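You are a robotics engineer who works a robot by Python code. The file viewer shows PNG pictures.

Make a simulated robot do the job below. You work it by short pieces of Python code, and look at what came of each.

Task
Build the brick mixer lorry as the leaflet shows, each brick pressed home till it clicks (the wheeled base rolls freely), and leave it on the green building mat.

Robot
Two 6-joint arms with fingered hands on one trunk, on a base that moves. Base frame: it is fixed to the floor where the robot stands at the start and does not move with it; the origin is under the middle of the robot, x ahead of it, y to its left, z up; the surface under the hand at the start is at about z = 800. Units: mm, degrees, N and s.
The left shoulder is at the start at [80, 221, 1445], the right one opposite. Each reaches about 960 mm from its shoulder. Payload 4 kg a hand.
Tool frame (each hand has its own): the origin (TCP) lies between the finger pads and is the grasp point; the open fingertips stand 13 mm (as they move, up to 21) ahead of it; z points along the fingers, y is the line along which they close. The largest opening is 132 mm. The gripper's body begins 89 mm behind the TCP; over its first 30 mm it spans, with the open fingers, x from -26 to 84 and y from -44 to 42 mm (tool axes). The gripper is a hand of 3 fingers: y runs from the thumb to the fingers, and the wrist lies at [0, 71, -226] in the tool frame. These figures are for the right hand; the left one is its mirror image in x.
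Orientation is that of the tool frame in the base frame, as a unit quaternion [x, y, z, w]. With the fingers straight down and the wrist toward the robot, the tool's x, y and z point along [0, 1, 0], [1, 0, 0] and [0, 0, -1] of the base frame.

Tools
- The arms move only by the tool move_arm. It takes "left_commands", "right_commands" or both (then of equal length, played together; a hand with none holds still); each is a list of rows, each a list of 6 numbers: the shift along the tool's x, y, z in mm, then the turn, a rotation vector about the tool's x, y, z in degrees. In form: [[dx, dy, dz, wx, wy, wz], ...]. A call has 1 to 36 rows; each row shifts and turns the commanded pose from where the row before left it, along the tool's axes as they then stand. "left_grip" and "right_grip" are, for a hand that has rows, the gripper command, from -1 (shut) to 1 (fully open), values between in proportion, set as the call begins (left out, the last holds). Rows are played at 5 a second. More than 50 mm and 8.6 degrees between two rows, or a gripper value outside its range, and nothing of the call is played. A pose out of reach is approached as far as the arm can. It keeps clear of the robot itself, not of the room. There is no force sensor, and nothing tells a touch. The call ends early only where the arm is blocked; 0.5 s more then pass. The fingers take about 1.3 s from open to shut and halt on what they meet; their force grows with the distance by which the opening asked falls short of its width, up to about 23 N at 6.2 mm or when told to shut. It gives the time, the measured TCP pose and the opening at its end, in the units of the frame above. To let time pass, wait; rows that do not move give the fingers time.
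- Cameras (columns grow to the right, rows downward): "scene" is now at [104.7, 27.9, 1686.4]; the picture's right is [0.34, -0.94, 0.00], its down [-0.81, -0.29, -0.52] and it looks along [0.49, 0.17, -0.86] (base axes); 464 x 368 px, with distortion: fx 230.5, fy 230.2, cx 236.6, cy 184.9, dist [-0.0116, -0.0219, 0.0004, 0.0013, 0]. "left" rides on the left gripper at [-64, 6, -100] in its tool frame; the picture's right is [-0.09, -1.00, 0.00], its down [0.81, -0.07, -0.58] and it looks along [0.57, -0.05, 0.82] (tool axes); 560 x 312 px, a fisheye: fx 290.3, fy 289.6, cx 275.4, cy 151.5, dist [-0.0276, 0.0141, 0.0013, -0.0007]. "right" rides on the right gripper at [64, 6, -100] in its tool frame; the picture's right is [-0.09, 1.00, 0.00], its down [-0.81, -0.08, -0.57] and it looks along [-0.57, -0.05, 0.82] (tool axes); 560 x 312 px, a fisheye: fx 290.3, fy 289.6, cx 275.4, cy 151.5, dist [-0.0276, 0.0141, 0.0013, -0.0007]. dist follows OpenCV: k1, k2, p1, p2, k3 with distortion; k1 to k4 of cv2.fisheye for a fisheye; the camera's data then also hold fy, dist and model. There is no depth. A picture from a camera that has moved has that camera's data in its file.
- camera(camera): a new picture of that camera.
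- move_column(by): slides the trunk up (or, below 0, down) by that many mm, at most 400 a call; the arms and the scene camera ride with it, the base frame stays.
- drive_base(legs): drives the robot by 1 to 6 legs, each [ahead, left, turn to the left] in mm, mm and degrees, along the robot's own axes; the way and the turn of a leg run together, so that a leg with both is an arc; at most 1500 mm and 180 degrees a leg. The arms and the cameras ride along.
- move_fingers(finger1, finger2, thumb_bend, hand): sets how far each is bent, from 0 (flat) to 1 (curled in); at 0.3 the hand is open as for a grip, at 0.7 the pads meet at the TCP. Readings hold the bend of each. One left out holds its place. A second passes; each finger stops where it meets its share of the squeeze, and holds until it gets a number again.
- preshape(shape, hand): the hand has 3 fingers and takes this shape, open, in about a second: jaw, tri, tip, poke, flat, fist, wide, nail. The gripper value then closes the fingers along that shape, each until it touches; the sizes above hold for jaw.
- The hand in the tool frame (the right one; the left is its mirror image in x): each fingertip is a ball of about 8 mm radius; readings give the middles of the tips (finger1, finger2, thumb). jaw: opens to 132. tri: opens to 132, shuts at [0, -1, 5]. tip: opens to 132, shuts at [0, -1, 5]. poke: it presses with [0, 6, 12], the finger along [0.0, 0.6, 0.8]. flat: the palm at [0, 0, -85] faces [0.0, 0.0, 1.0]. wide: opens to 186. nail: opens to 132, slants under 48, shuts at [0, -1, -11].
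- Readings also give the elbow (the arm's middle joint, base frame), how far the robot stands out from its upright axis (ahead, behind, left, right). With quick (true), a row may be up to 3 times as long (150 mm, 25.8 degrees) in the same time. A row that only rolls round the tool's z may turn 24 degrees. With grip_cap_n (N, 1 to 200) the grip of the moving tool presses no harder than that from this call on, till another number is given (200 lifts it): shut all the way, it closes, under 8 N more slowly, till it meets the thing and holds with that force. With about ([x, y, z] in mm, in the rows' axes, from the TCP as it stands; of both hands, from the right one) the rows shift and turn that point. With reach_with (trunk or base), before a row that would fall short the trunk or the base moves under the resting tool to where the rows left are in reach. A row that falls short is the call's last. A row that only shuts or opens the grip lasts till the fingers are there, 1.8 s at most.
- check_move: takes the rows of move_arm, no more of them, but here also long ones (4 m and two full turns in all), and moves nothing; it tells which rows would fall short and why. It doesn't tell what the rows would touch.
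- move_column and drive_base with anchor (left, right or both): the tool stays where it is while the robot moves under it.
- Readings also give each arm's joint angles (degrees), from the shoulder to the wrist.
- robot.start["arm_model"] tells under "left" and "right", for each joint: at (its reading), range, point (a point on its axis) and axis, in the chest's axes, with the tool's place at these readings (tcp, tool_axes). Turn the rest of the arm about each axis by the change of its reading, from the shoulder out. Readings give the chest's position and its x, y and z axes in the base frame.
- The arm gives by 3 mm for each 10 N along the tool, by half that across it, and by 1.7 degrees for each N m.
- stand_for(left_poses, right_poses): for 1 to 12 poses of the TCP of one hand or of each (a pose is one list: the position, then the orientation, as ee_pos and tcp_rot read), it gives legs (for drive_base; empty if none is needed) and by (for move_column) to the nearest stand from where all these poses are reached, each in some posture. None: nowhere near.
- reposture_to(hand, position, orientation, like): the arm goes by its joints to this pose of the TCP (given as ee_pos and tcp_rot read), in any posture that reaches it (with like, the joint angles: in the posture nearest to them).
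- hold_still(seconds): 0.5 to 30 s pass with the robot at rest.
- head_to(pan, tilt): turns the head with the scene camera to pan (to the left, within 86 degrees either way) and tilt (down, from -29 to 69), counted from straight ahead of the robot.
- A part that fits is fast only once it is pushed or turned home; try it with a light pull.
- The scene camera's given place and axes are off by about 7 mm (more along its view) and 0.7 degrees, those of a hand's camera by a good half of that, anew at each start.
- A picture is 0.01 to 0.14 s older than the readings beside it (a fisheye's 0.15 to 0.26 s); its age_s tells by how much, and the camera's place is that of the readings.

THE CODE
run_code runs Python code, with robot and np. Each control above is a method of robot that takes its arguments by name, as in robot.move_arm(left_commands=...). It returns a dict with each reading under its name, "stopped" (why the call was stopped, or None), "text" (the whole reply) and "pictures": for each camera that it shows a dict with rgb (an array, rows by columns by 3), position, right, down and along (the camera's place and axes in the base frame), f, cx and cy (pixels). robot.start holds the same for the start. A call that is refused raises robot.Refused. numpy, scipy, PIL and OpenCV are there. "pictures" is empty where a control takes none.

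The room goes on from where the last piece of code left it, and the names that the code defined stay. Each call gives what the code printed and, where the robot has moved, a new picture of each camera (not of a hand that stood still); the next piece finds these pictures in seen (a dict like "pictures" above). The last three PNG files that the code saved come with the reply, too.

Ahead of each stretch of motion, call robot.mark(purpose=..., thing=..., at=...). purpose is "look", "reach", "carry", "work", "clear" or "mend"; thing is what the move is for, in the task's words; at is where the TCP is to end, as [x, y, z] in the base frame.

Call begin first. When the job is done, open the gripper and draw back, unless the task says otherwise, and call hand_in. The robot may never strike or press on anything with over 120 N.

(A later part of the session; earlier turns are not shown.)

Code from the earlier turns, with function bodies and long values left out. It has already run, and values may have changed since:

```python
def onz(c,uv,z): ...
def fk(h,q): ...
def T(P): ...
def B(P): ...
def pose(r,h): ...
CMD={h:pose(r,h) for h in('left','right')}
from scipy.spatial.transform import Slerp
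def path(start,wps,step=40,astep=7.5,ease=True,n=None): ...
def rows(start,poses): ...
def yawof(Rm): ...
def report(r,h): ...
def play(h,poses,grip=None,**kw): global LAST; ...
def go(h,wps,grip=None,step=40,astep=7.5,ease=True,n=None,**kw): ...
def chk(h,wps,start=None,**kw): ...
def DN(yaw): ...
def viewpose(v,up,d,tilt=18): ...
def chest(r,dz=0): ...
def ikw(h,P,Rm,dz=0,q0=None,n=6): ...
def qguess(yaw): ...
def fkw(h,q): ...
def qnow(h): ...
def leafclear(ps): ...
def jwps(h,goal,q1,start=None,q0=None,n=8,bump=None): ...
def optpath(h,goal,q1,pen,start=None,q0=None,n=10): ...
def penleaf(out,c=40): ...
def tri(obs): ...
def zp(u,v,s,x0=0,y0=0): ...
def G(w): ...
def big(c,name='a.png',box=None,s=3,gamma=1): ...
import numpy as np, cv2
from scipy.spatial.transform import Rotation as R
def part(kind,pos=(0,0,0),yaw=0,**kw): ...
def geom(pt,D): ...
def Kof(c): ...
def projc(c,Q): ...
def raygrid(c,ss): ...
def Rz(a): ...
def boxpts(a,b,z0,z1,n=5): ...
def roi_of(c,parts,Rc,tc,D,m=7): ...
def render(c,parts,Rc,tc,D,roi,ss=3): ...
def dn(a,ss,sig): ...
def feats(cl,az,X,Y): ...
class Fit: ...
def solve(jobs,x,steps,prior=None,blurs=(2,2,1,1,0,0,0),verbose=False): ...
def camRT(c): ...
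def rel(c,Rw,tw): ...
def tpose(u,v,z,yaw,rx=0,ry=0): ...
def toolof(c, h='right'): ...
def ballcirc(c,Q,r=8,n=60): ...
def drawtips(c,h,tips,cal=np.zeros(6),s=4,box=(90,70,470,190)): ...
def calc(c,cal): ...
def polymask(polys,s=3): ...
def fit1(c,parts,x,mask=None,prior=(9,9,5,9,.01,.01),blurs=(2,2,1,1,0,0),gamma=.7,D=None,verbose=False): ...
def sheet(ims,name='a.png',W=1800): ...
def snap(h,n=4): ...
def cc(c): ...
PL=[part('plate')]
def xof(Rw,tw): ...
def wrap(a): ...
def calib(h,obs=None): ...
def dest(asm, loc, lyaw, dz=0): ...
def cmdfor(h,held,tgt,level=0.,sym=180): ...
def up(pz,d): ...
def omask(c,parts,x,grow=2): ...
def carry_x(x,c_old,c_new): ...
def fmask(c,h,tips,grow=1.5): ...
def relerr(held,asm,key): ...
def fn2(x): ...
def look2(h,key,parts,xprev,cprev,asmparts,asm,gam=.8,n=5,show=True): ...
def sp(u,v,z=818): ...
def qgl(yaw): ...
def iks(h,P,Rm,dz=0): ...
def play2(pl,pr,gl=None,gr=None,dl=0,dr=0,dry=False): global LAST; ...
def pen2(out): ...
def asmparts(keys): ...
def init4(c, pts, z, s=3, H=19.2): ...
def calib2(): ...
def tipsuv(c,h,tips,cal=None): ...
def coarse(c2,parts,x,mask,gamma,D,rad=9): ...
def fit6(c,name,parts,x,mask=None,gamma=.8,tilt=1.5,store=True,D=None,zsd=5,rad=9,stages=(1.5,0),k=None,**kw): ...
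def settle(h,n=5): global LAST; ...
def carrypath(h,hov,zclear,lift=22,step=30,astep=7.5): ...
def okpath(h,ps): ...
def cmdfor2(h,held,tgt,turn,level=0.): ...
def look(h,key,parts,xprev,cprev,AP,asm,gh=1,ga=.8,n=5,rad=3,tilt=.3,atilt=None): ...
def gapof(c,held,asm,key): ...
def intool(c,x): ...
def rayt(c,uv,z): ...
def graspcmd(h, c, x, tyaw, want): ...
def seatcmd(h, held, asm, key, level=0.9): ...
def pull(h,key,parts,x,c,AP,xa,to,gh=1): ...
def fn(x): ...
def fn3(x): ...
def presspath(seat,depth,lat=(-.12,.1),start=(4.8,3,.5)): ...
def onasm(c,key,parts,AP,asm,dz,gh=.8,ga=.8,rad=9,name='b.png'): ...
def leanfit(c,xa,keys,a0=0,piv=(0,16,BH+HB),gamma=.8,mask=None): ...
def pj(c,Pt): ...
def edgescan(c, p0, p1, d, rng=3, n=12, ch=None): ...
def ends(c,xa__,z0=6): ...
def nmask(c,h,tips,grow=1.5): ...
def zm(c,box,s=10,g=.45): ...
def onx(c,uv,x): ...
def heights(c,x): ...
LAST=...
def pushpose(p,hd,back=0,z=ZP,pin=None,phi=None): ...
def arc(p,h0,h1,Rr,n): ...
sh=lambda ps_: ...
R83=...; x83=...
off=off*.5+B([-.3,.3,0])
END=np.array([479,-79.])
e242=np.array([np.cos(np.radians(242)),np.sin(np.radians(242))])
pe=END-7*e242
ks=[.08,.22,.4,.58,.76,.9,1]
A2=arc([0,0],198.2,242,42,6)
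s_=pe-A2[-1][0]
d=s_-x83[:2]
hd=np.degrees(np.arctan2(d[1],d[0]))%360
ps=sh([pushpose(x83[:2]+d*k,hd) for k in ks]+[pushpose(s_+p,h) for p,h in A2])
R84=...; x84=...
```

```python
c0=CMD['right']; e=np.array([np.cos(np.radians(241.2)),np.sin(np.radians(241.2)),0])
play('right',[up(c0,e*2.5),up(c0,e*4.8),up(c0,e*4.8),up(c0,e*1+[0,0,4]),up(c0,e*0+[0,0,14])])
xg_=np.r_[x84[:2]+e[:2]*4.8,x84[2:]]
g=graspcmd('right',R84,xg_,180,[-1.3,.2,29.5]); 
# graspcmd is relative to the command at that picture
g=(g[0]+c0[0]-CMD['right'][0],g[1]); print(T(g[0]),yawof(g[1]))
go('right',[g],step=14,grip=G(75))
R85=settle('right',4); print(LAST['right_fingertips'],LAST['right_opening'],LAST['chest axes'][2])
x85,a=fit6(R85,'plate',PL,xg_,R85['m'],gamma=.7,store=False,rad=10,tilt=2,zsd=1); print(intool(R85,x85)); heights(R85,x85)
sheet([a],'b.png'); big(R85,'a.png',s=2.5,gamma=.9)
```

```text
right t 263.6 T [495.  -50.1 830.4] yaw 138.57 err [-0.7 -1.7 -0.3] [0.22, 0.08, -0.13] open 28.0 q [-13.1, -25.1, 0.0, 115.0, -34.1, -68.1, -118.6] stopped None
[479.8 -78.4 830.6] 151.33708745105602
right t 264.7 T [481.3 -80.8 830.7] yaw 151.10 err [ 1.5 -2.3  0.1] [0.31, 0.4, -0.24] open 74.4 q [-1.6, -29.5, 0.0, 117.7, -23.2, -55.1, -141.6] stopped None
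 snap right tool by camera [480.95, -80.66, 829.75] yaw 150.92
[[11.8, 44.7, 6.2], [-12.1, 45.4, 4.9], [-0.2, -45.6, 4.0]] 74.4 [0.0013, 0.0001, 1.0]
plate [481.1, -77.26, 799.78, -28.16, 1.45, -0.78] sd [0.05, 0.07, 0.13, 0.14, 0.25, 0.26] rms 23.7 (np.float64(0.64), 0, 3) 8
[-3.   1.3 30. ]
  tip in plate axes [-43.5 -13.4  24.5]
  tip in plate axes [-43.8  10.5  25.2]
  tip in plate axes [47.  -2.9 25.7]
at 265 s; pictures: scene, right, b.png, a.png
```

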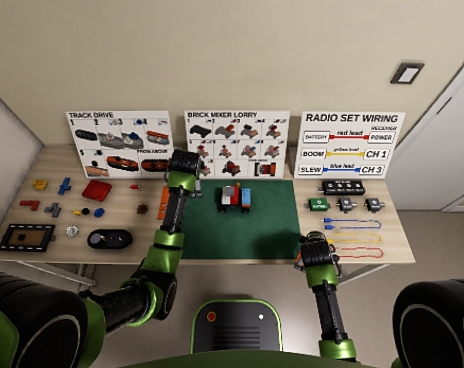

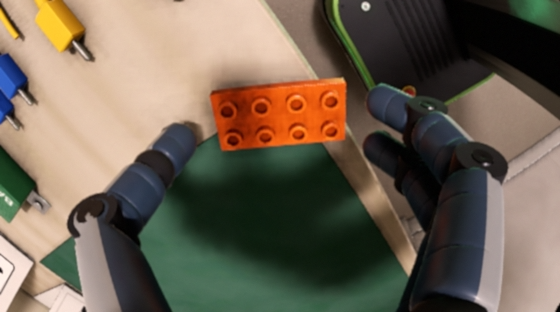

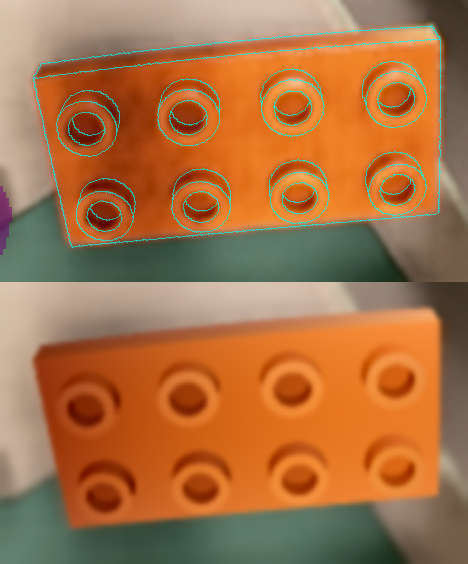

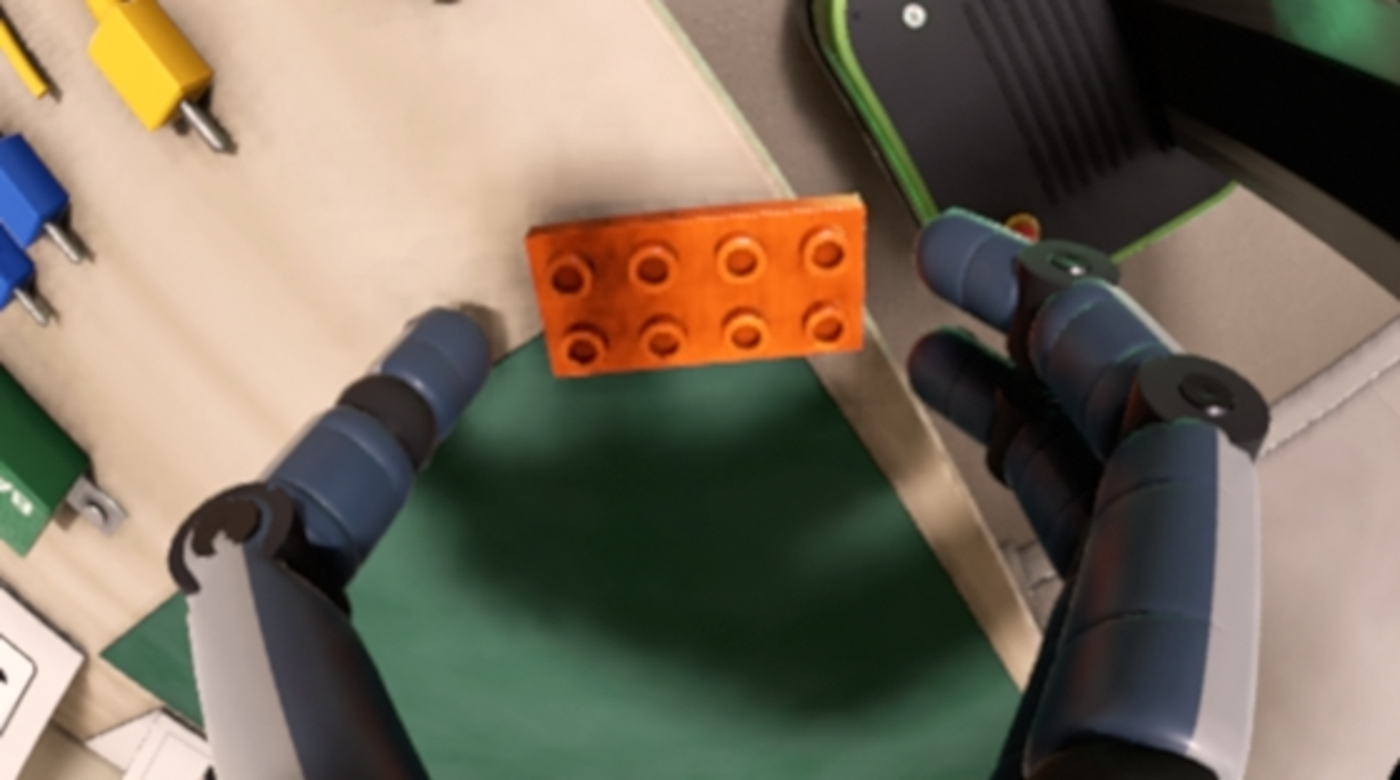

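```python
g=graspcmd('right',R85,np.r_[x85[:2],800.3,x85[3]],180,[-1.8,-.3,11.0]); g=(g[0],g[1]@R.from_rotvec([np.radians(.7),0,0]).as_matrix()); print(T(g[0]))
play('right',[up(g,12),up(g,6),up(g,2.5),g],grip=G(70))
R86=settle('right',4); print(LAST['right_fingertips'],LAST['right_opening'],LAST['chest axes'][2])
x86,a=fit6(R86,'plate',PL,x85,R86['m'],gamma=.7,store=False,rad=10,tilt=2,zsd=2); print(intool(R86,x86)); heights(R86,x86)
sheet([a],'b.png'); big(R86,'a.png',s=2.5,gamma=.9)
```

```text
[478.9 -76.5 812.1]
right t 266.6 T [479.5 -78.5 812.4] yaw 151.99 err [ 0.6 -2.   0.3] [-0.19, -0.15, -0.27] open 70.0 q [-3.1, -29.9, 0.0, 114.7, -25.7, -51.2, -138.7] stopped None
 snap right tool by camera [480.38, -79.37, 812.63] yaw 151.78
[[12.2, 42.8, 4.9], [-11.8, 41.9, 5.1], [-0.1, -43.9, 4.2]] 69.8 [0.001, 0.0001, 1.0]
plate [481.66, -78.96, 800.01, -28.53, 1.05, -1.4] sd [0.05, 0.07, 0.12, 0.14, 0.25, 0.26] rms 30.2 (np.float64(0.7), -3, -2) 6
[-0.9 -0.7 12.6]
  tip in plate axes [-43.5 -13.2   8. ]
  tip in plate axes [-42.7  10.8   7.1]
  tip in plate axes [43.1 -0.4  8.6]
at 267 s; pictures: scene, right, b.png, a.png
```

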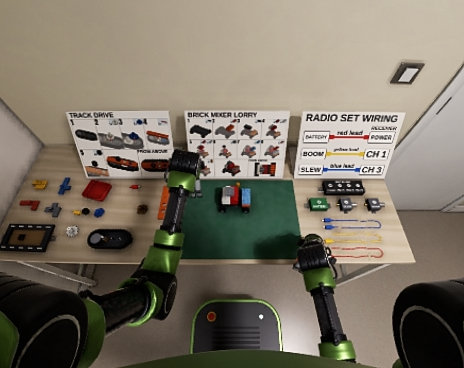

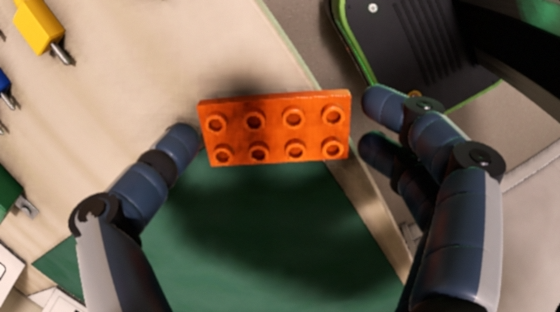

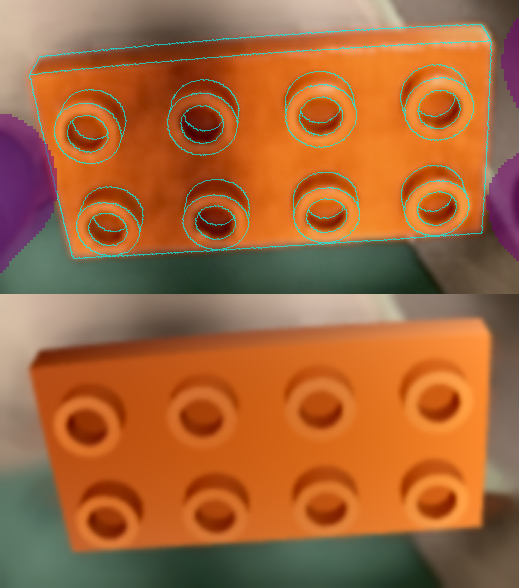

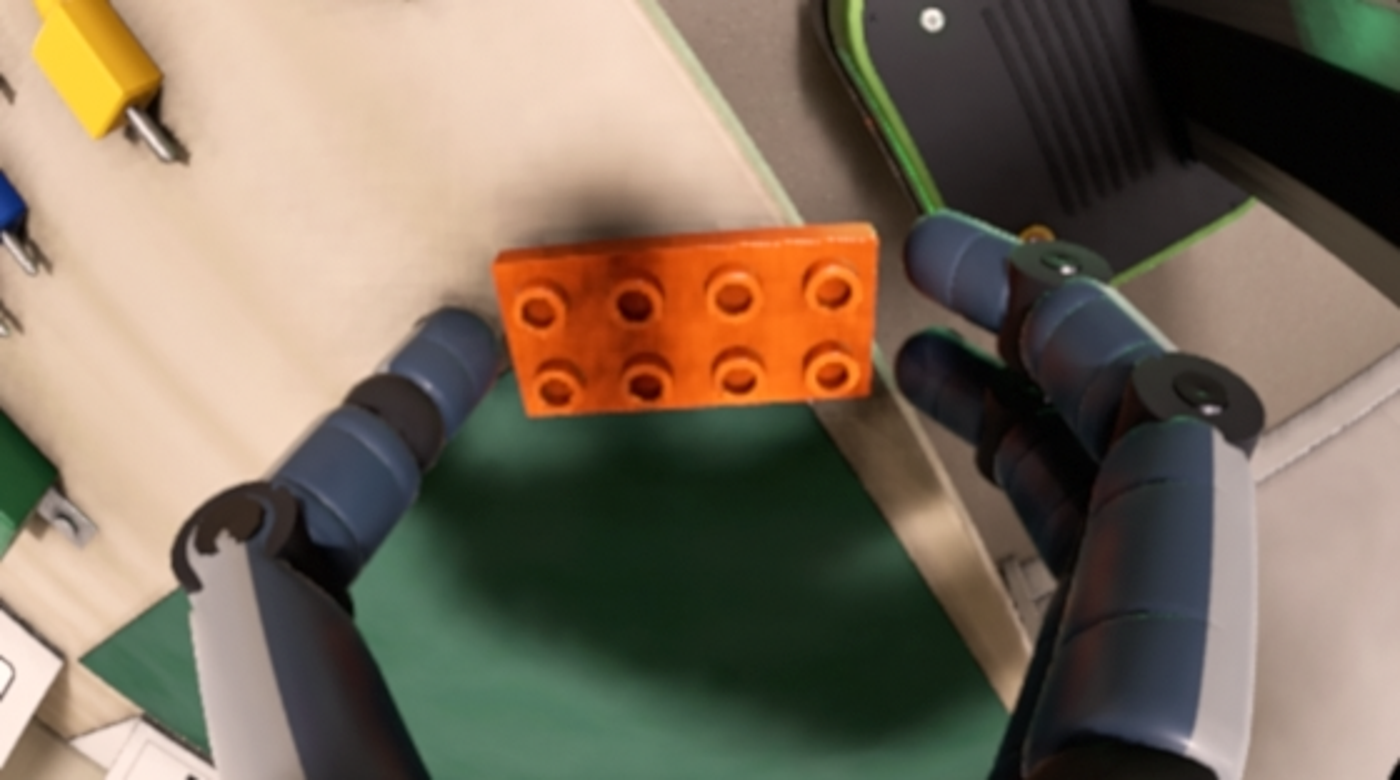

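```python
play('right',[CMD['right']],grip=-1,grip_cap_n=6)
R87=settle('right',4); print(LAST['right_fingertips'],LAST['right_opening'],LAST['chest axes'][2])
x87,a=fit6(R87,'plate',PL,x86,R87['m'],gamma=.7,store=False,rad=10,tilt=3,zsd=2); print(intool(R87,x87)); heights(R87,x87)
sheet([a],'b.png'); big(R87,'a.png',s=2.5,gamma=.9)
```

```text
right t 268.4 T [479.6 -78.5 812.7] yaw 152.08 err [ 0.7 -2.   0.6] [-0.14, -0.25, -0.18] open 59.4 q [-3.0, -29.9, 0.0, 114.6, -25.7, -51.0, -138.7] stopped None
 snap right tool by camera [480.11, -78.34, 811.86] yaw 151.98
[[12.1, 35.8, 5.2], [-12.0, 36.2, 4.8], [0.4, -40.6, 3.9]] 59.4 [0.0013, 0.0001, 1.0]
plate [481.89, -78.02, 799.31, -28.12, 1.82, -1.1] sd [0.07, 0.08, 0.13, 0.17, 0.24, 0.29] rms 28.9 (np.float64(0.74), 0, 1) 9
[-1.1 -1.3 12.6]
  tip in plate axes [-37.1 -13.    7.4]
  tip in plate axes [-37.6  11.1   6.9]
  tip in plate axes [39.2 -1.1  9.2]
at 269 s; pictures: scene, right, b.png, a.png
```

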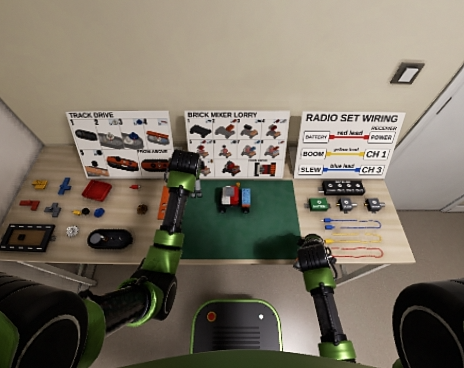

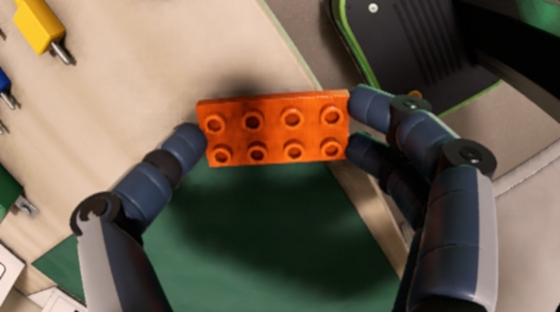

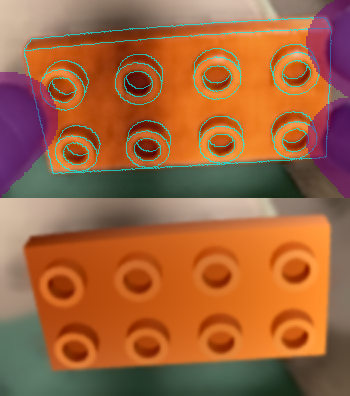

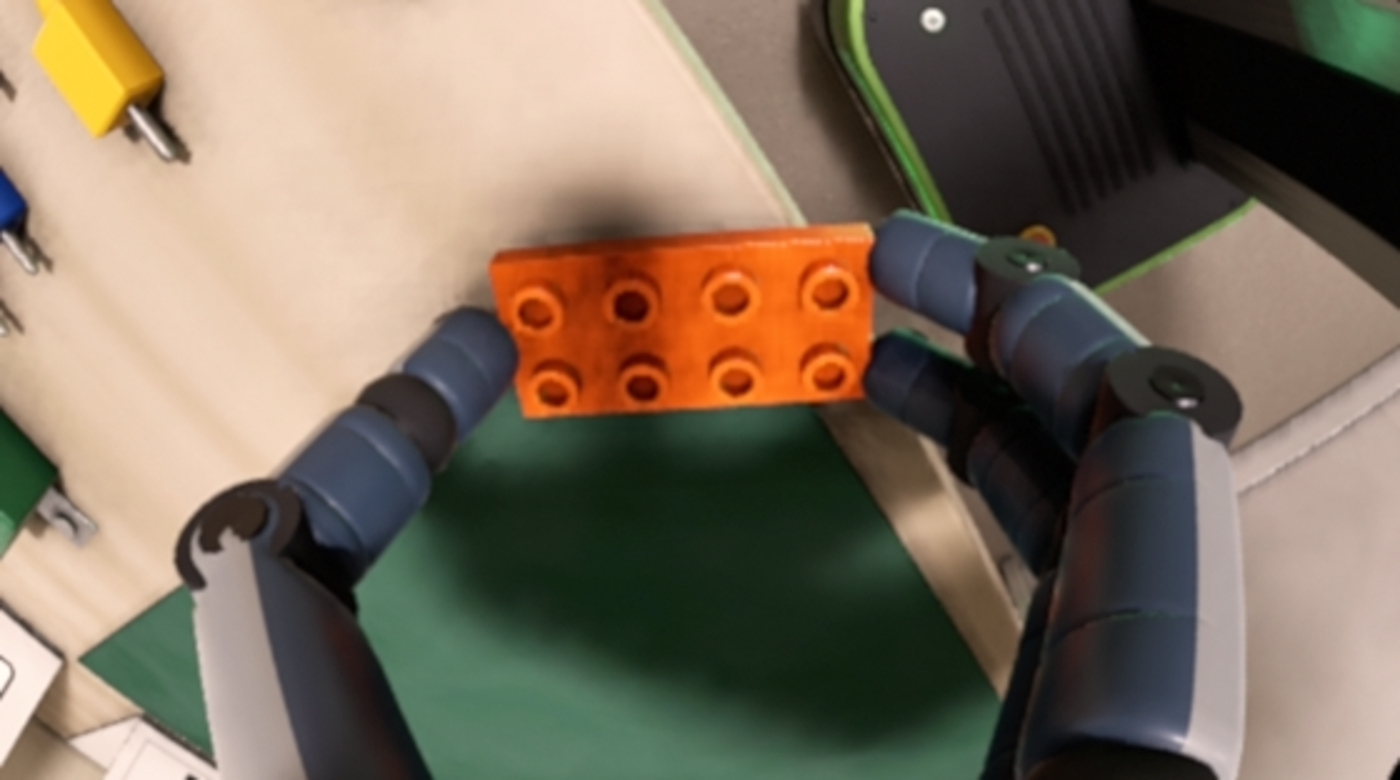

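```python
c1=CMD['right']; robot.mark(purpose='carry',thing='orange 2x4 plate',at=B([708,129.5,886]).tolist())
play('right',[up(c1,2.5),up(c1,[.5,.5,5]),up(c1,[6,6,7]),up(c1,[16,16,8])])
R88=settle('right',4); print(LAST['right_fingertips'],LAST['right_opening'],LAST['chest axes'][2])
x88,a=fit6(R88,'plate',PL,carry_x(x87,R87,R88),R88['m'],gamma=.7,store=False,rad=12,tilt=3,zsd=4); print(intool(R88,x88)); heights(R88,x88)
sheet([a],'b.png'); big(R88,'a.png',s=2.5,gamma=.9)
```

```text
right t 270.2 T [494.6 -63.1 821.5] yaw 151.83 err [-0.3 -2.6  1.4] [0.12, 0.0, -0.43] open 50.9 q [-7.0, -27.5, 0.0, 114.9, -27.1, -55.4, -135.7] stopped None
 snap right tool by camera [495.04, -63.56, 822.86] yaw 151.90
[[11.9, 32.1, 5.0], [-11.8, 32.2, 4.8], [-0.7, -35.1, 3.2]] 50.1 [0.001, 0.0, 1.0]
plate [499.38, -64.65, 805.95, -27.9, 5.07, 6.66] sd [0.08, 0.08, 0.15, 0.22, 0.25, 0.38] rms 28.6 (np.float64(0.22), -11, -3) 12
[-1.1 -4.1 17. ]
  tip in plate axes [-37.7 -12.6   6.5]
  tip in plate axes [-37.7  11.1   6.1]
  tip in plate axes [28.4 -0.1 18.4]
at 271 s; pictures: scene, right, b.png, a.png
```

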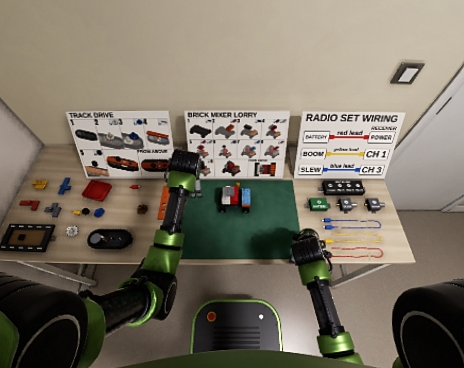

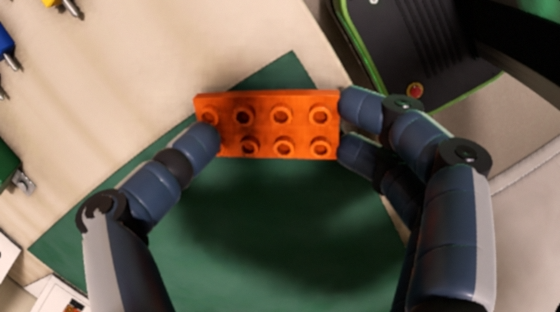

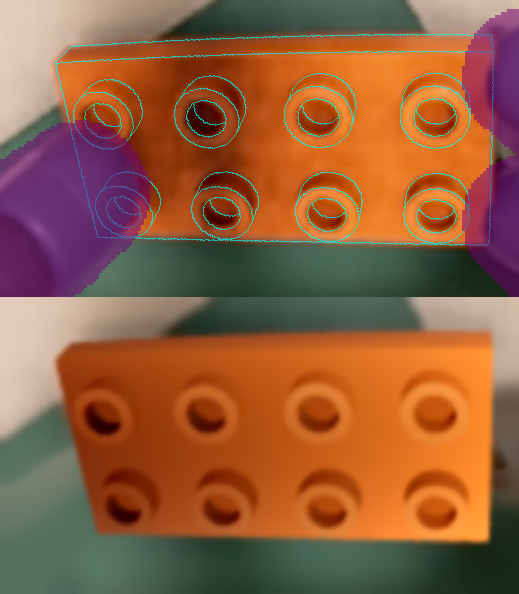

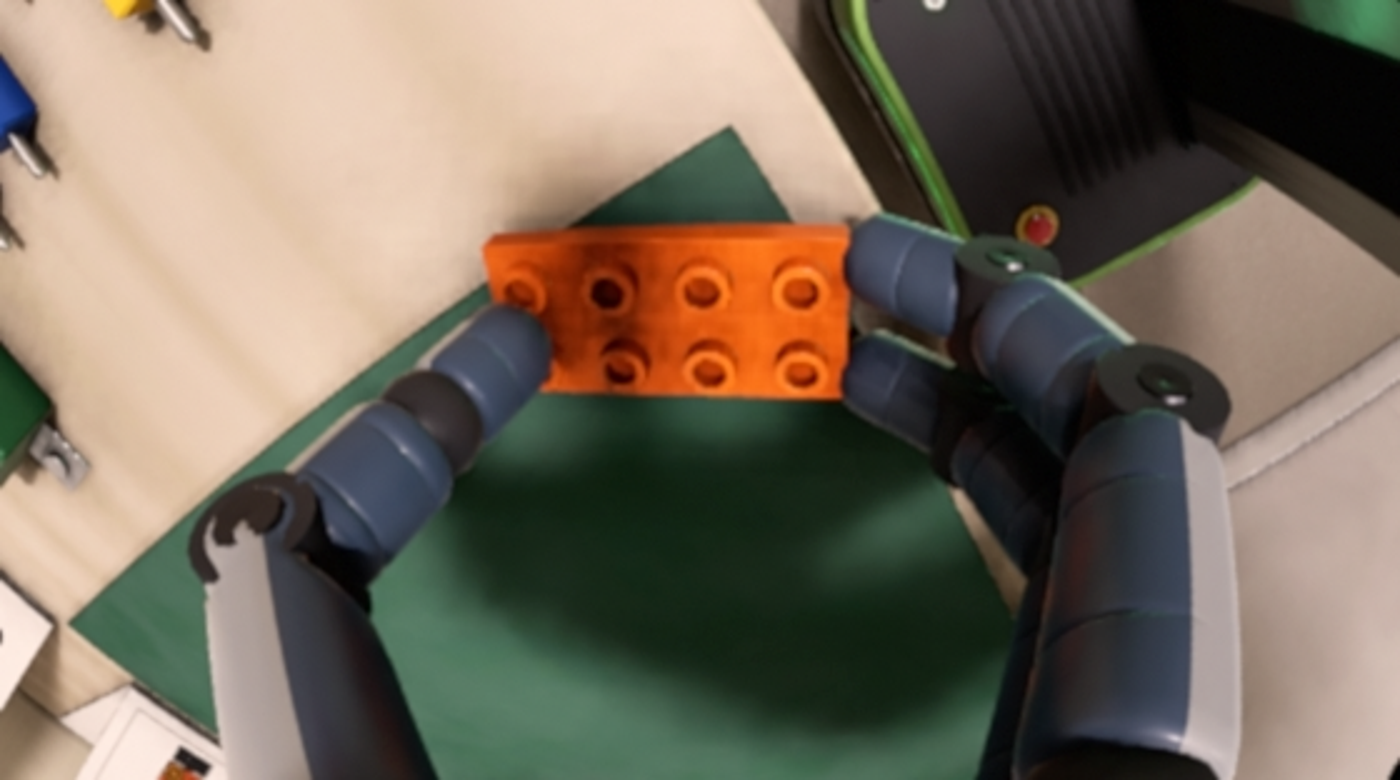

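```python
def about(pz,pt,rv):
    # turn a pose about a point given in its tool frame; rv in tool axes, degrees
    Rn=pz[1]@R.from_rotvec(np.radians(rv)).as_matrix(); return pz[0]+pz[1]@np.array(pt,float)-Rn@np.array(pt,float),Rn
c1=CMD['right']; r1=about(c1,[0,-35,8],[6,0,0])
robot.mark(purpose='mend',thing='orange 2x4 plate',at=B([469,-49,814]).tolist())
play('right',[about(c1,[0,-35,8],[3,0,0]),r1])
yy=c1[1][:,1].copy(); yy[2]=0
lv=(c1[0]-3.3*yy+[0,0,-4.6],c1[1]@R.from_rotvec([np.radians(-.4),0,0]).as_matrix()); print(T(lv[0]))
play('right',[r1],grip=G(73),grip_cap_n=200)
play('right',[(lv[0]+[0,0,1],Slerp([0,1],R.from_matrix([r1[1],lv[1]]))(.6).as_matrix()),lv])
R89=settle('right',4); print(LAST['right_fingertips'],LAST['right_opening'],LAST['chest axes'][2])
x89,a=fit6(R89,'plate',PL,[499.5,-64.7,800.5,-28],R89['m'],gamma=.7,store=False,rad=12,tilt=2,zsd=2); print(intool(R89,x89)); heights(R89,x89)
sheet([a],'b.png'); big(R89,'a.png',s=2.5,gamma=.9)
```

```text
right t 271.8 T [493.7 -63.  818.9] yaw 152.05 err [-0.6 -2.7  2.5] [0.26, 0.31, -0.2] open 48.1 q [-11.1, -30.0, 0.0, 114.4, -35.7, -51.0, -126.4] stopped None
[497.8 -62.  815.5]
right t 272.9 T [495.3 -60.5 819.9] yaw 152.13 err [ 0.9 -0.3  3.5] [0.72, 0.41, -0.09] open 74.6 q [-10.8, -29.9, 0.0, 114.4, -35.1, -50.9, -126.9] stopped None
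right t 273.9 T [496.8 -62.6 815.9] yaw 152.08 err [-1.  -0.6  0.4] [0.29, 0.21, -0.18] open 75.0 q [-6.5, -26.6, 0.0, 113.5, -26.3, -55.1, -136.5] stopped None
 snap right tool by camera [499.01, -62.86, 815.02] yaw 152.02
[[11.4, 44.9, 5.5], [-12.2, 44.7, 5.5], [0.1, -46.1, 3.9]] 72.2 [0.0015, 0.0001, 1.0]
plate [501.35, -64.37, 800.05, -28.58, 0.91, -1.05] sd [0.06, 0.08, 0.12, 0.16, 0.26, 0.28] rms 30.4 (np.float64(0.71), -3, 2) 7
[ 0.3 -2.8 15. ]
  tip in plate axes [-47.5 -11.4  10.2]
  tip in plate axes [-47.5  12.2   9.7]
  tip in plate axes [43.4  0.8 10.6]
at 274 s; pictures: scene, right, b.png, a.png
```

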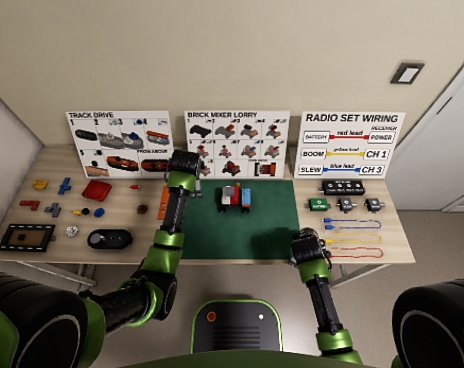

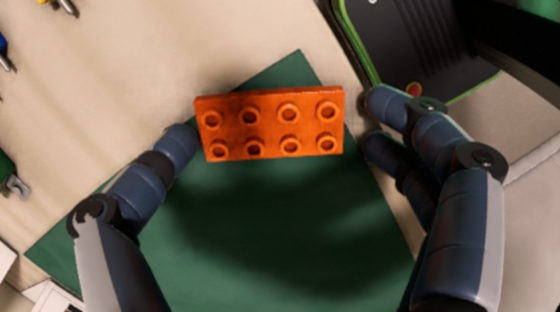

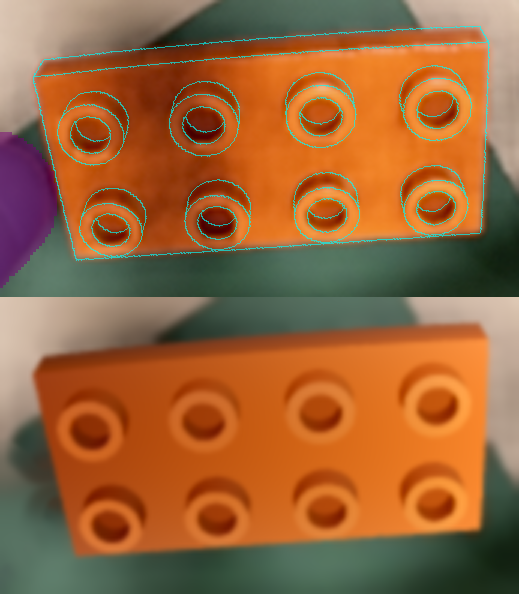

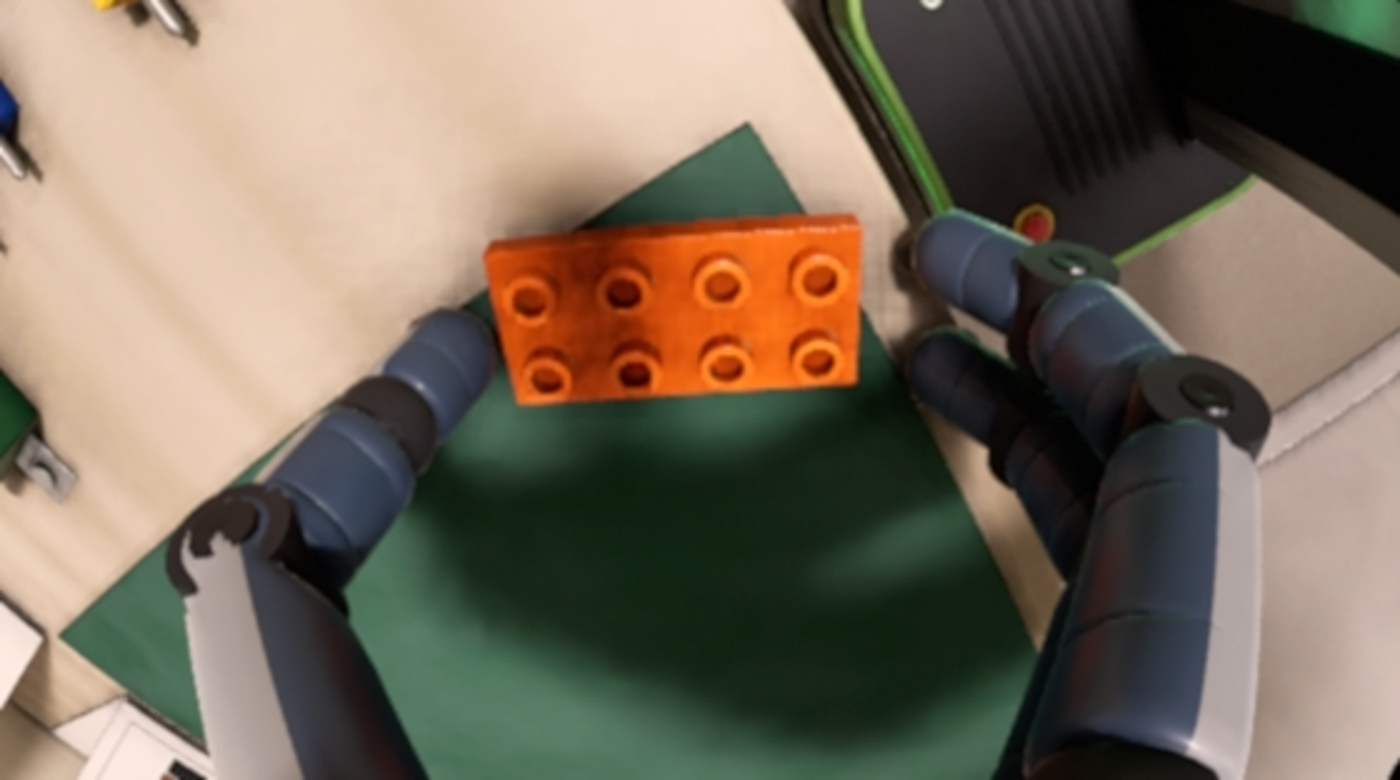

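```python
print('corner',T(onz(cc(R89),[zp(749,123,2.5)],x89[2])),'near edge',T(onz(cc(R89),[zp(890,355,2.5),zp(1000,573,2.5)],x89[2])))
c1=CMD['right']; e=np.array([np.cos(np.radians(151.4)),np.sin(np.radians(151.4)),0])
play('right',[up(c1,e*k) for k in (4,10,18,26,31)])
R90=settle('right',4); print(LAST['right_fingertips'],LAST['right_opening'],LAST['chest axes'][2])
x90,a=fit6(R90,'plate',PL,np.r_[x89[:2]+e[:2]*26.6,x89[2:]],R90['m'],gamma=.7,store=False,rad=12,tilt=2,zsd=2); print(intool(R90,x90)); heights(R90,x90)
sheet([a],'b.png'); big(R90,'a.png',s=2.5,gamma=.9)
```

```text
corner [[473.1 -86.2 800. ]] near edge [[472.9 -32.7 800. ]
 [473.4  49.7 800. ]]
right t 276.1 T [470.5 -49.3 815.5] yaw 151.92 err [-0.  -2.1 -0. ] [0.09, 0.11, -0.34] open 74.0 q [-12.3, -30.4, 0.0, 115.5, -30.2, -56.2, -129.2] stopped None
 snap right tool by camera [472.26, -48.46, 815.57] yaw 151.97
[[11.4, 44.9, 5.5], [-12.2, 44.7, 5.5], [0.2, -45.8, 4.5]] 74.0 [0.0012, 0.0, 1.0]
plate [476.24, -51.89, 800.85, -26.9, 0.19, -0.94] sd [0.06, 0.08, 0.13, 0.16, 0.27, 0.28] rms 30.1 (np.float64(0.52), 3, -1) 7
[ 1.2 -5.1 14.7]
  tip in plate axes [-50.1  -9.2   9.8]
  tip in plate axes [-49.4  14.4   9.6]
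  tip in plate axes [40.8  0.3  9.8]
at 277 s; pictures: scene, right, b.png, a.png
```

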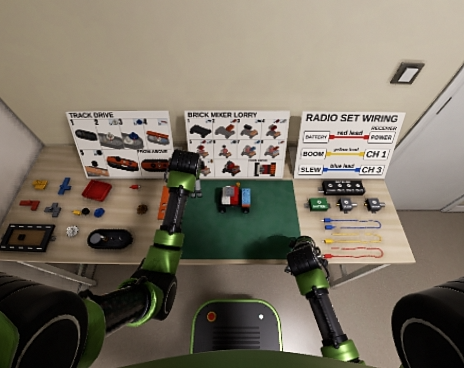

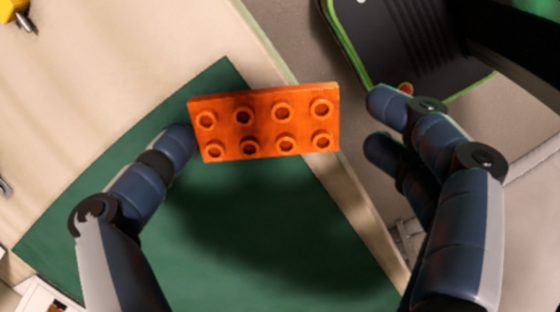

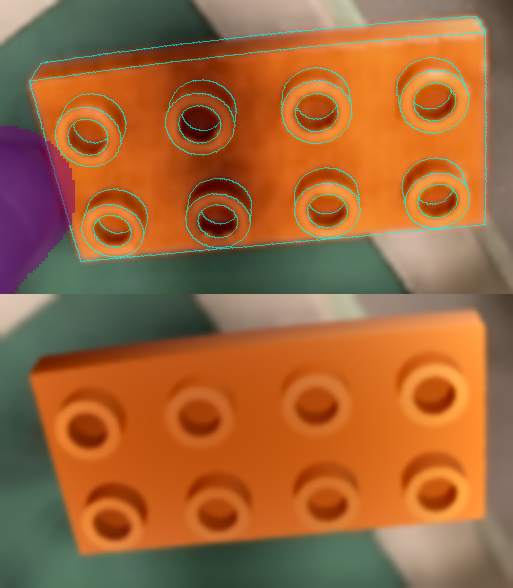

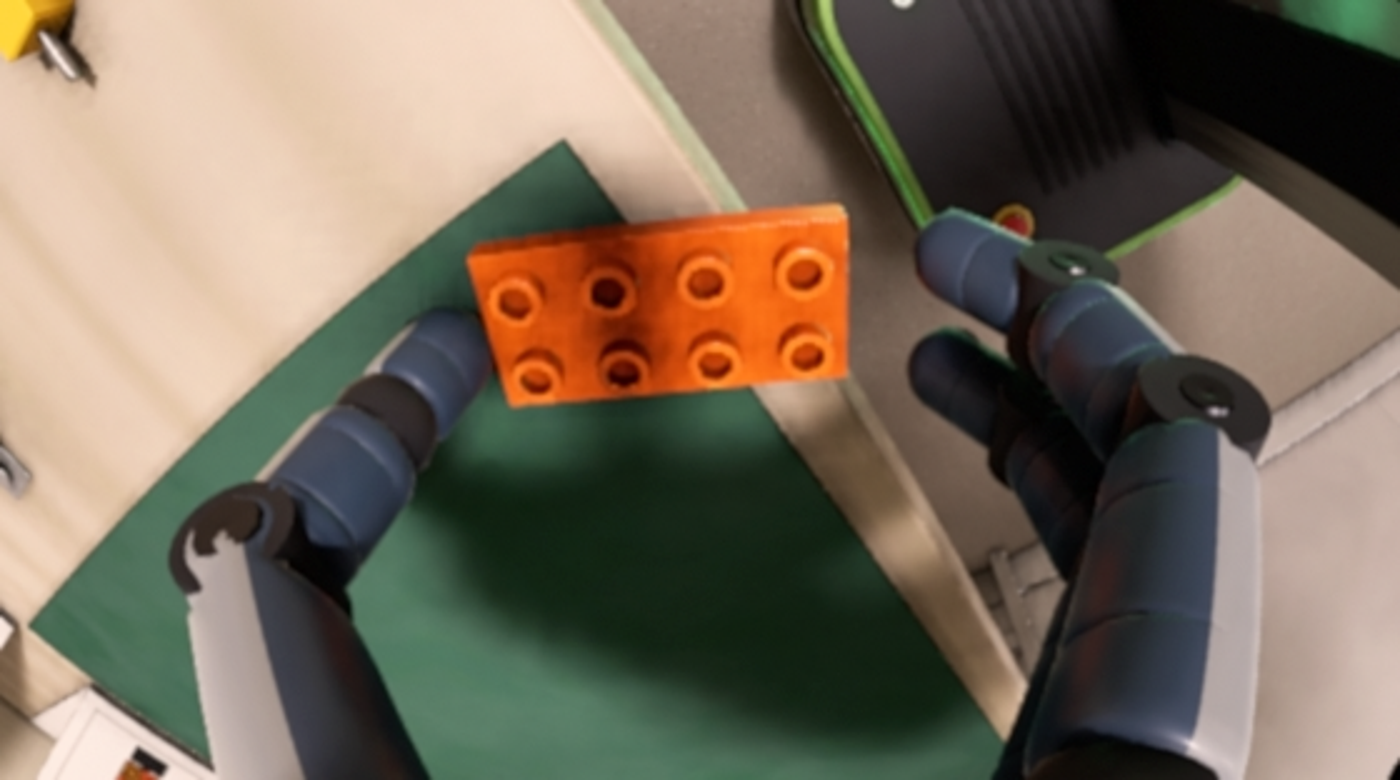

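```python
print('corner',T(onz(cc(R90),[zp(564,140,2.5)],x90[2])),'near edge',T(onz(cc(R90),[zp(760,400,2.5),zp(900,595,2.5)],x90[2])),'table',T(onz(cc(R90),[zp(745,207,2.5),zp(862,385,2.5)],x90[2]-2.3)))
c1=CMD['right']; e=np.array([np.cos(np.radians(153)),np.sin(np.radians(153)),0])
play('right',[up(c1,e*k) for k in (2.5,5,7,7,4.5)])
R91=settle('right',4); print(LAST['right_fingertips'],LAST['right_opening'],LAST['chest axes'][2])
x91,a=fit6(R91,'plate',PL,np.r_[x90[:2]+e[:2]*6.5,x90[2]-.4,x90[3],0,-5],R91['m'],gamma=.7,store=False,rad=10,tilt=5,zsd=2); print(intool(R91,x91)); heights(R91,x91)
sheet([a],'b.png'); big(R91,'a.png',s=2.5,gamma=.9)
```

```text
corner [[473.1 -86.2 800.9]] near edge [[473.  -23.1 800.9]
 [473.2  53.6 800.9]] table [[455.  -58.7 798.6]
 [454.3 -13.5 798.6]]
right t 278.2 T [466.7 -46.5 816.1] yaw 152.08 err [ 0.1 -1.3  0.6] [0.09, 0.11, -0.18] open 71.5 q [-13.2, -31.0, 0.0, 115.9, -30.6, -56.4, -128.2] stopped None
 snap right tool by camera [466.53, -46.08, 815.17] yaw 152.12
[[11.4, 44.9, 5.5], [-12.2, 44.7, 5.5], [-0.5, -43.5, 3.6]] 71.4 [0.0011, 0.0001, 1.0]
plate [468.68, -48.67, 801.03, -26.26, -0.01, -2.18] sd [0.05, 0.08, 0.13, 0.16, 0.27, 0.3] rms 29.1 (np.float64(0.63), 3, 0) 7
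[ 1.3 -3.1 14.1]
  tip in plate axes [-48.   -8.6  10.4]
  tip in plate axes [-47.1  15.   10. ]
  tip in plate axes [40.8  0.8  9.2]
at 279 s; pictures: scene, right, b.png, a.png
```

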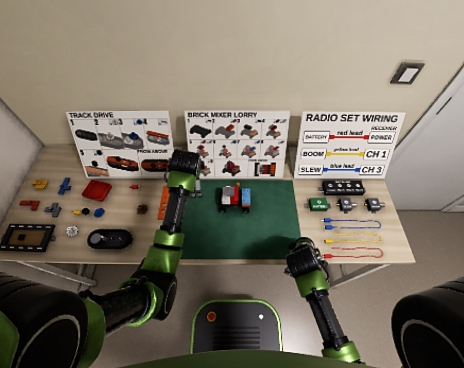

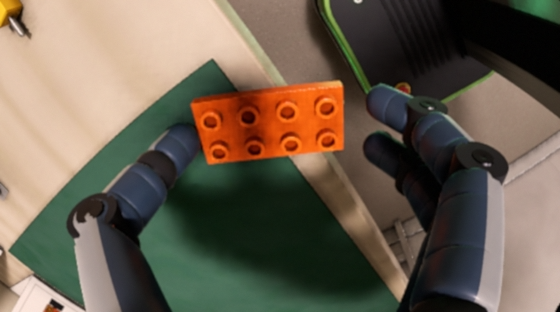

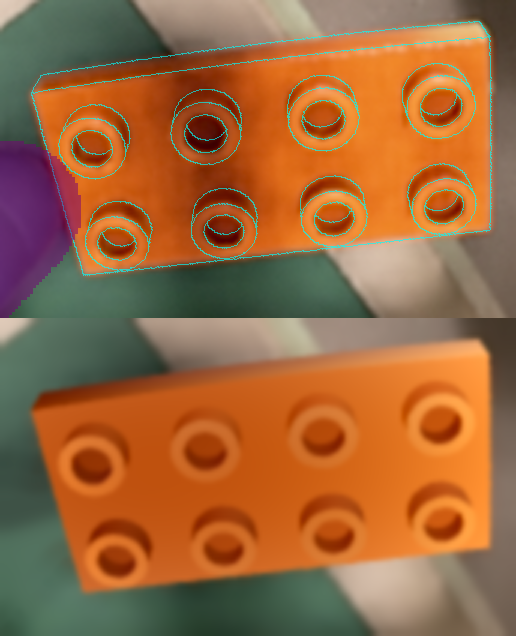

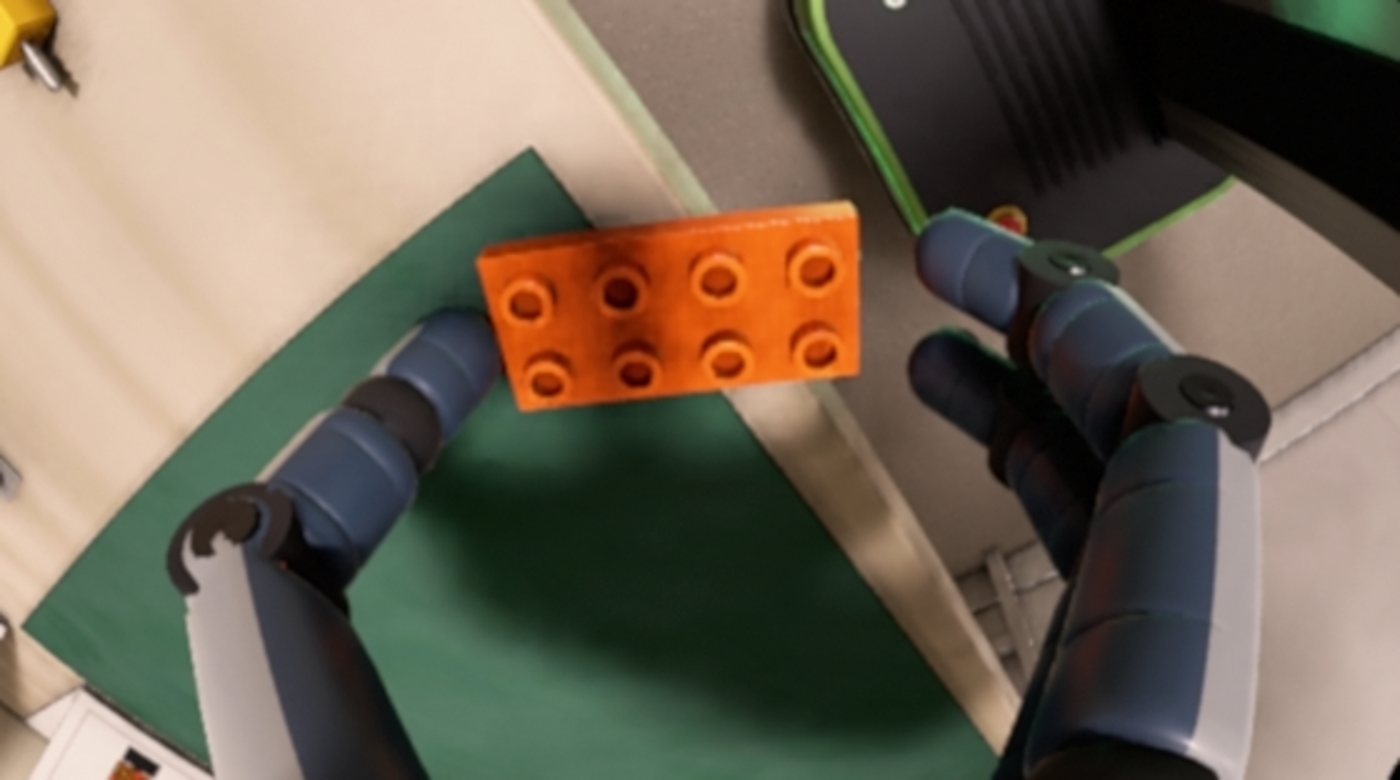

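```python
c2=CMD['right']
play('right',[up(c2,-e*1.5+[0,0,1.0]),up(c2,-e*2.5+[0,0,1.0])])
R92=settle('right',4); print(LAST['right_fingertips'],LAST['right_opening'],LAST['chest axes'][2])
x92,a=fit6(R92,'plate',PL,np.r_[x91[:4],0,-5],R92['m'],gamma=.7,store=False,rad=10,tilt=5,zsd=2); print(intool(R92,x92)); heights(R92,x92)
sheet([a],'b.png'); big(R92,'a.png',s=2.5,gamma=.9)
```

```text
right t 279.5 T [468.  -48.  815.8] yaw 152.08 err [-0.7 -1.7 -0.7] [0.19, 0.16, -0.18] open 74.9 q [-12.5, -30.7, 0.0, 115.8, -30.1, -56.4, -129.0] stopped None
 snap right tool by camera [468.96, -47.26, 815.42] yaw 152.08
[[11.4, 44.9, 5.5], [-12.2, 44.7, 5.5], [-0.1, -46.5, 3.7]] 74.4 [0.0013, 0.0, 1.0]
plate [468.31, -48.73, 800.01, -26.32, -0.24, -8.25] sd [0.06, 0.08, 0.14, 0.17, 0.32, 0.32] rms 33.0 (np.float64(0.52), 1, -2) 6
[ 1.6 -0.1 15.4]
  tip in plate axes [-43.6  -7.7  16.2]
  tip in plate axes [-42.8  15.8  14.7]
  tip in plate axes [47.5  0.9  5.5]
at 280 s; pictures: scene, right, b.png, a.png
```

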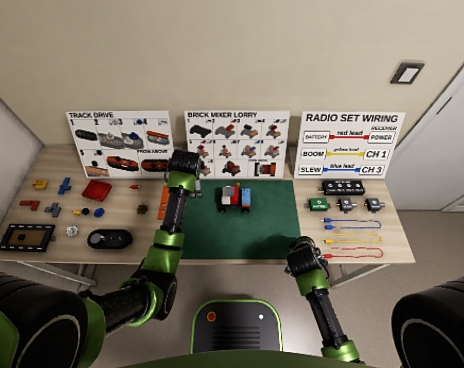

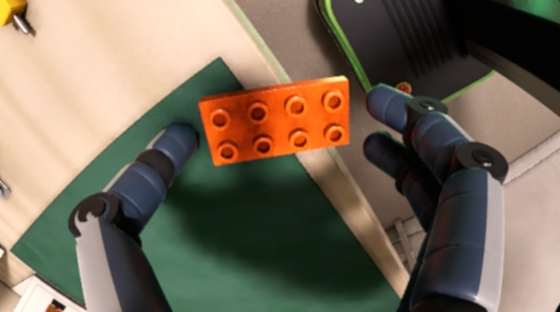

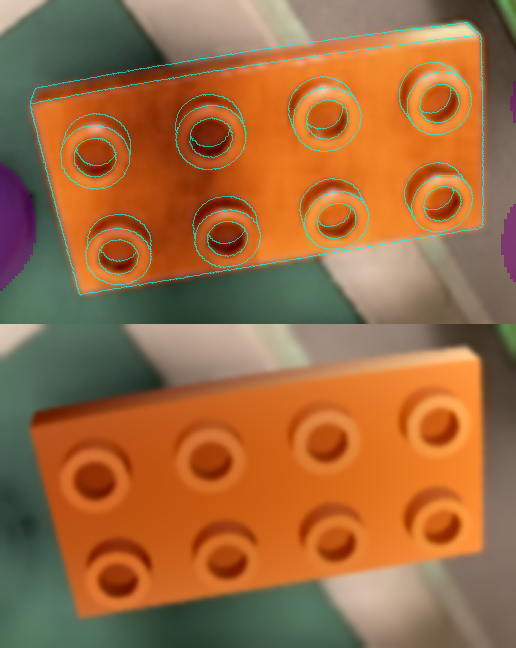

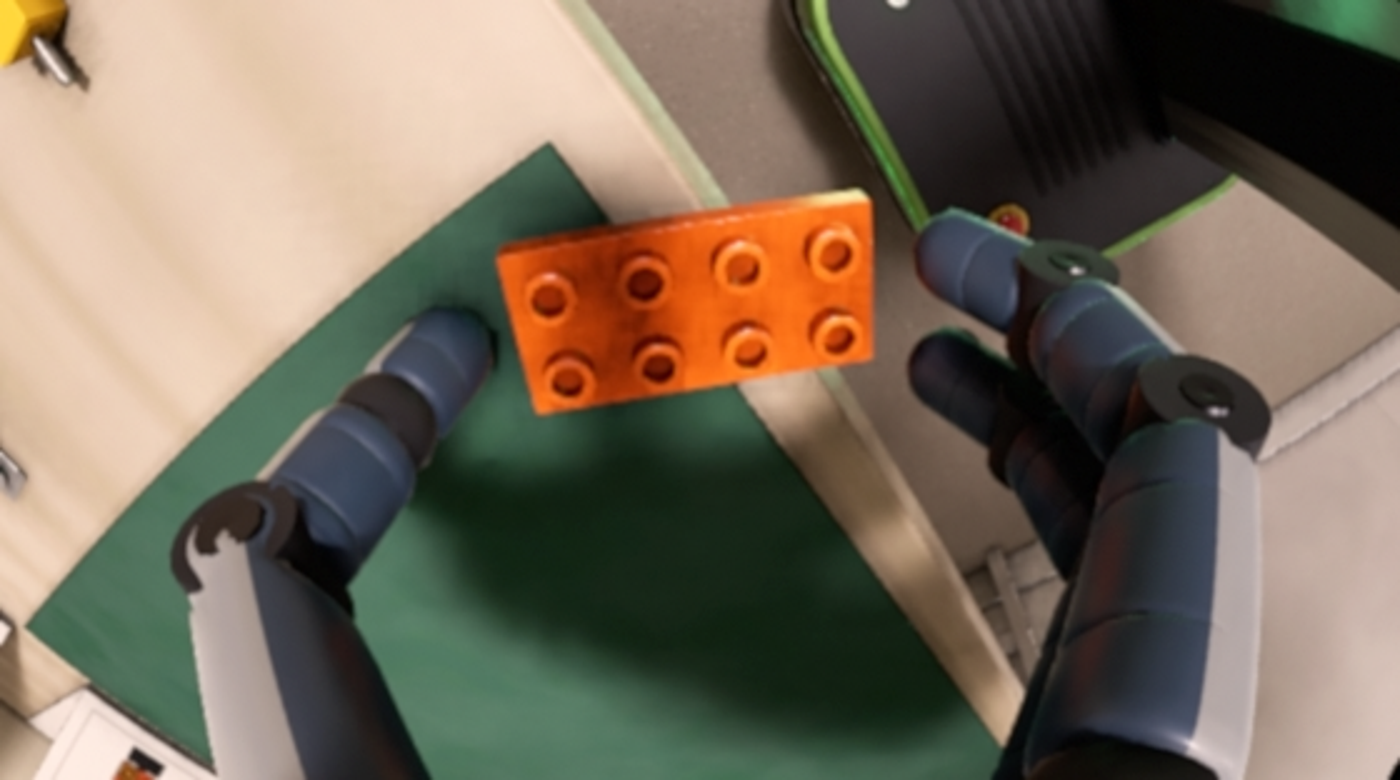

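```python
def grasp6(h,c,x,tyaw,want):
    P,Rt=toolof(c,h); Rh,th=tpose(*x); Rg=Rh@Rz(tyaw)@np.array([[0,1,0],[1,0,0],[0,0,-1.]]); Pg=th-Rg@np.array(want,float)
    return CMD[h][0]+(Pg-P),Rg@Rt.T@CMD[h][1]
g=grasp6('right',R92,np.r_[x92[:4],-.3,-7.4],180,[0,-.2,10.1]); print(T(g[0]),yawof(g[1]),np.degrees(R.from_matrix(CMD['right'][1].T@g[1]).as_rotvec()),iks('right',*g))
ps=path(CMD['right'],[g],astep=3,ease=False); ps=[up(p,.6) for p in ps[:-1]]+ps[-1:]
play('right',ps)
R93=settle('right',4); print(LAST['right_fingertips'],LAST['right_opening'],LAST['chest axes'][2])
x93,a=fit6(R93,'plate',PL,x92,R93['m'],gamma=.7,store=False,rad=10,tilt=5,zsd=2); print(intool(R93,x93)); heights(R93,x93)
sheet([a],'b.png'); big(R93,'a.png',s=2.5,gamma=.9)
```

```text
[466.7 -47.6 811.1] 153.67000750230952 [ 6.7 -3.  -1.6] [ -15.4  -34.1    0.   114.7  -38.4  -47.6 -119.4]
right t 281.2 T [466.7 -49.2 810.5] yaw 153.76 err [ 0.1 -1.6 -0.6] [0.3, 0.21, 0.11] open 72.4 q [-14.3, -34.9, 0.0, 115.1, -37.6, -46.6, -120.3] stopped None
 snap right tool by camera [466.33, -48.45, 810.89] yaw 153.66
[[11.4, 44.9, 5.5], [-12.2, 44.7, 5.5], [-0.3, -44.1, 4.0]] 72.4 [0.0012, 0.0, 1.0]
plate [468.09, -48.33, 800.96, -26.23, 0.77, -8.5] sd [0.07, 0.08, 0.11, 0.16, 0.25, 0.26] rms 27.3 (np.float64(0.7), 1, 1) 5
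[-0.3 -0.4 10.1]
  tip in plate axes [-45.2 -11.7   5.3]
  tip in plate axes [-45.   11.9   4.8]
  tip in plate axes [43.8  0.2  5.6]
at 282 s; pictures: scene, right, b.png, a.png
```

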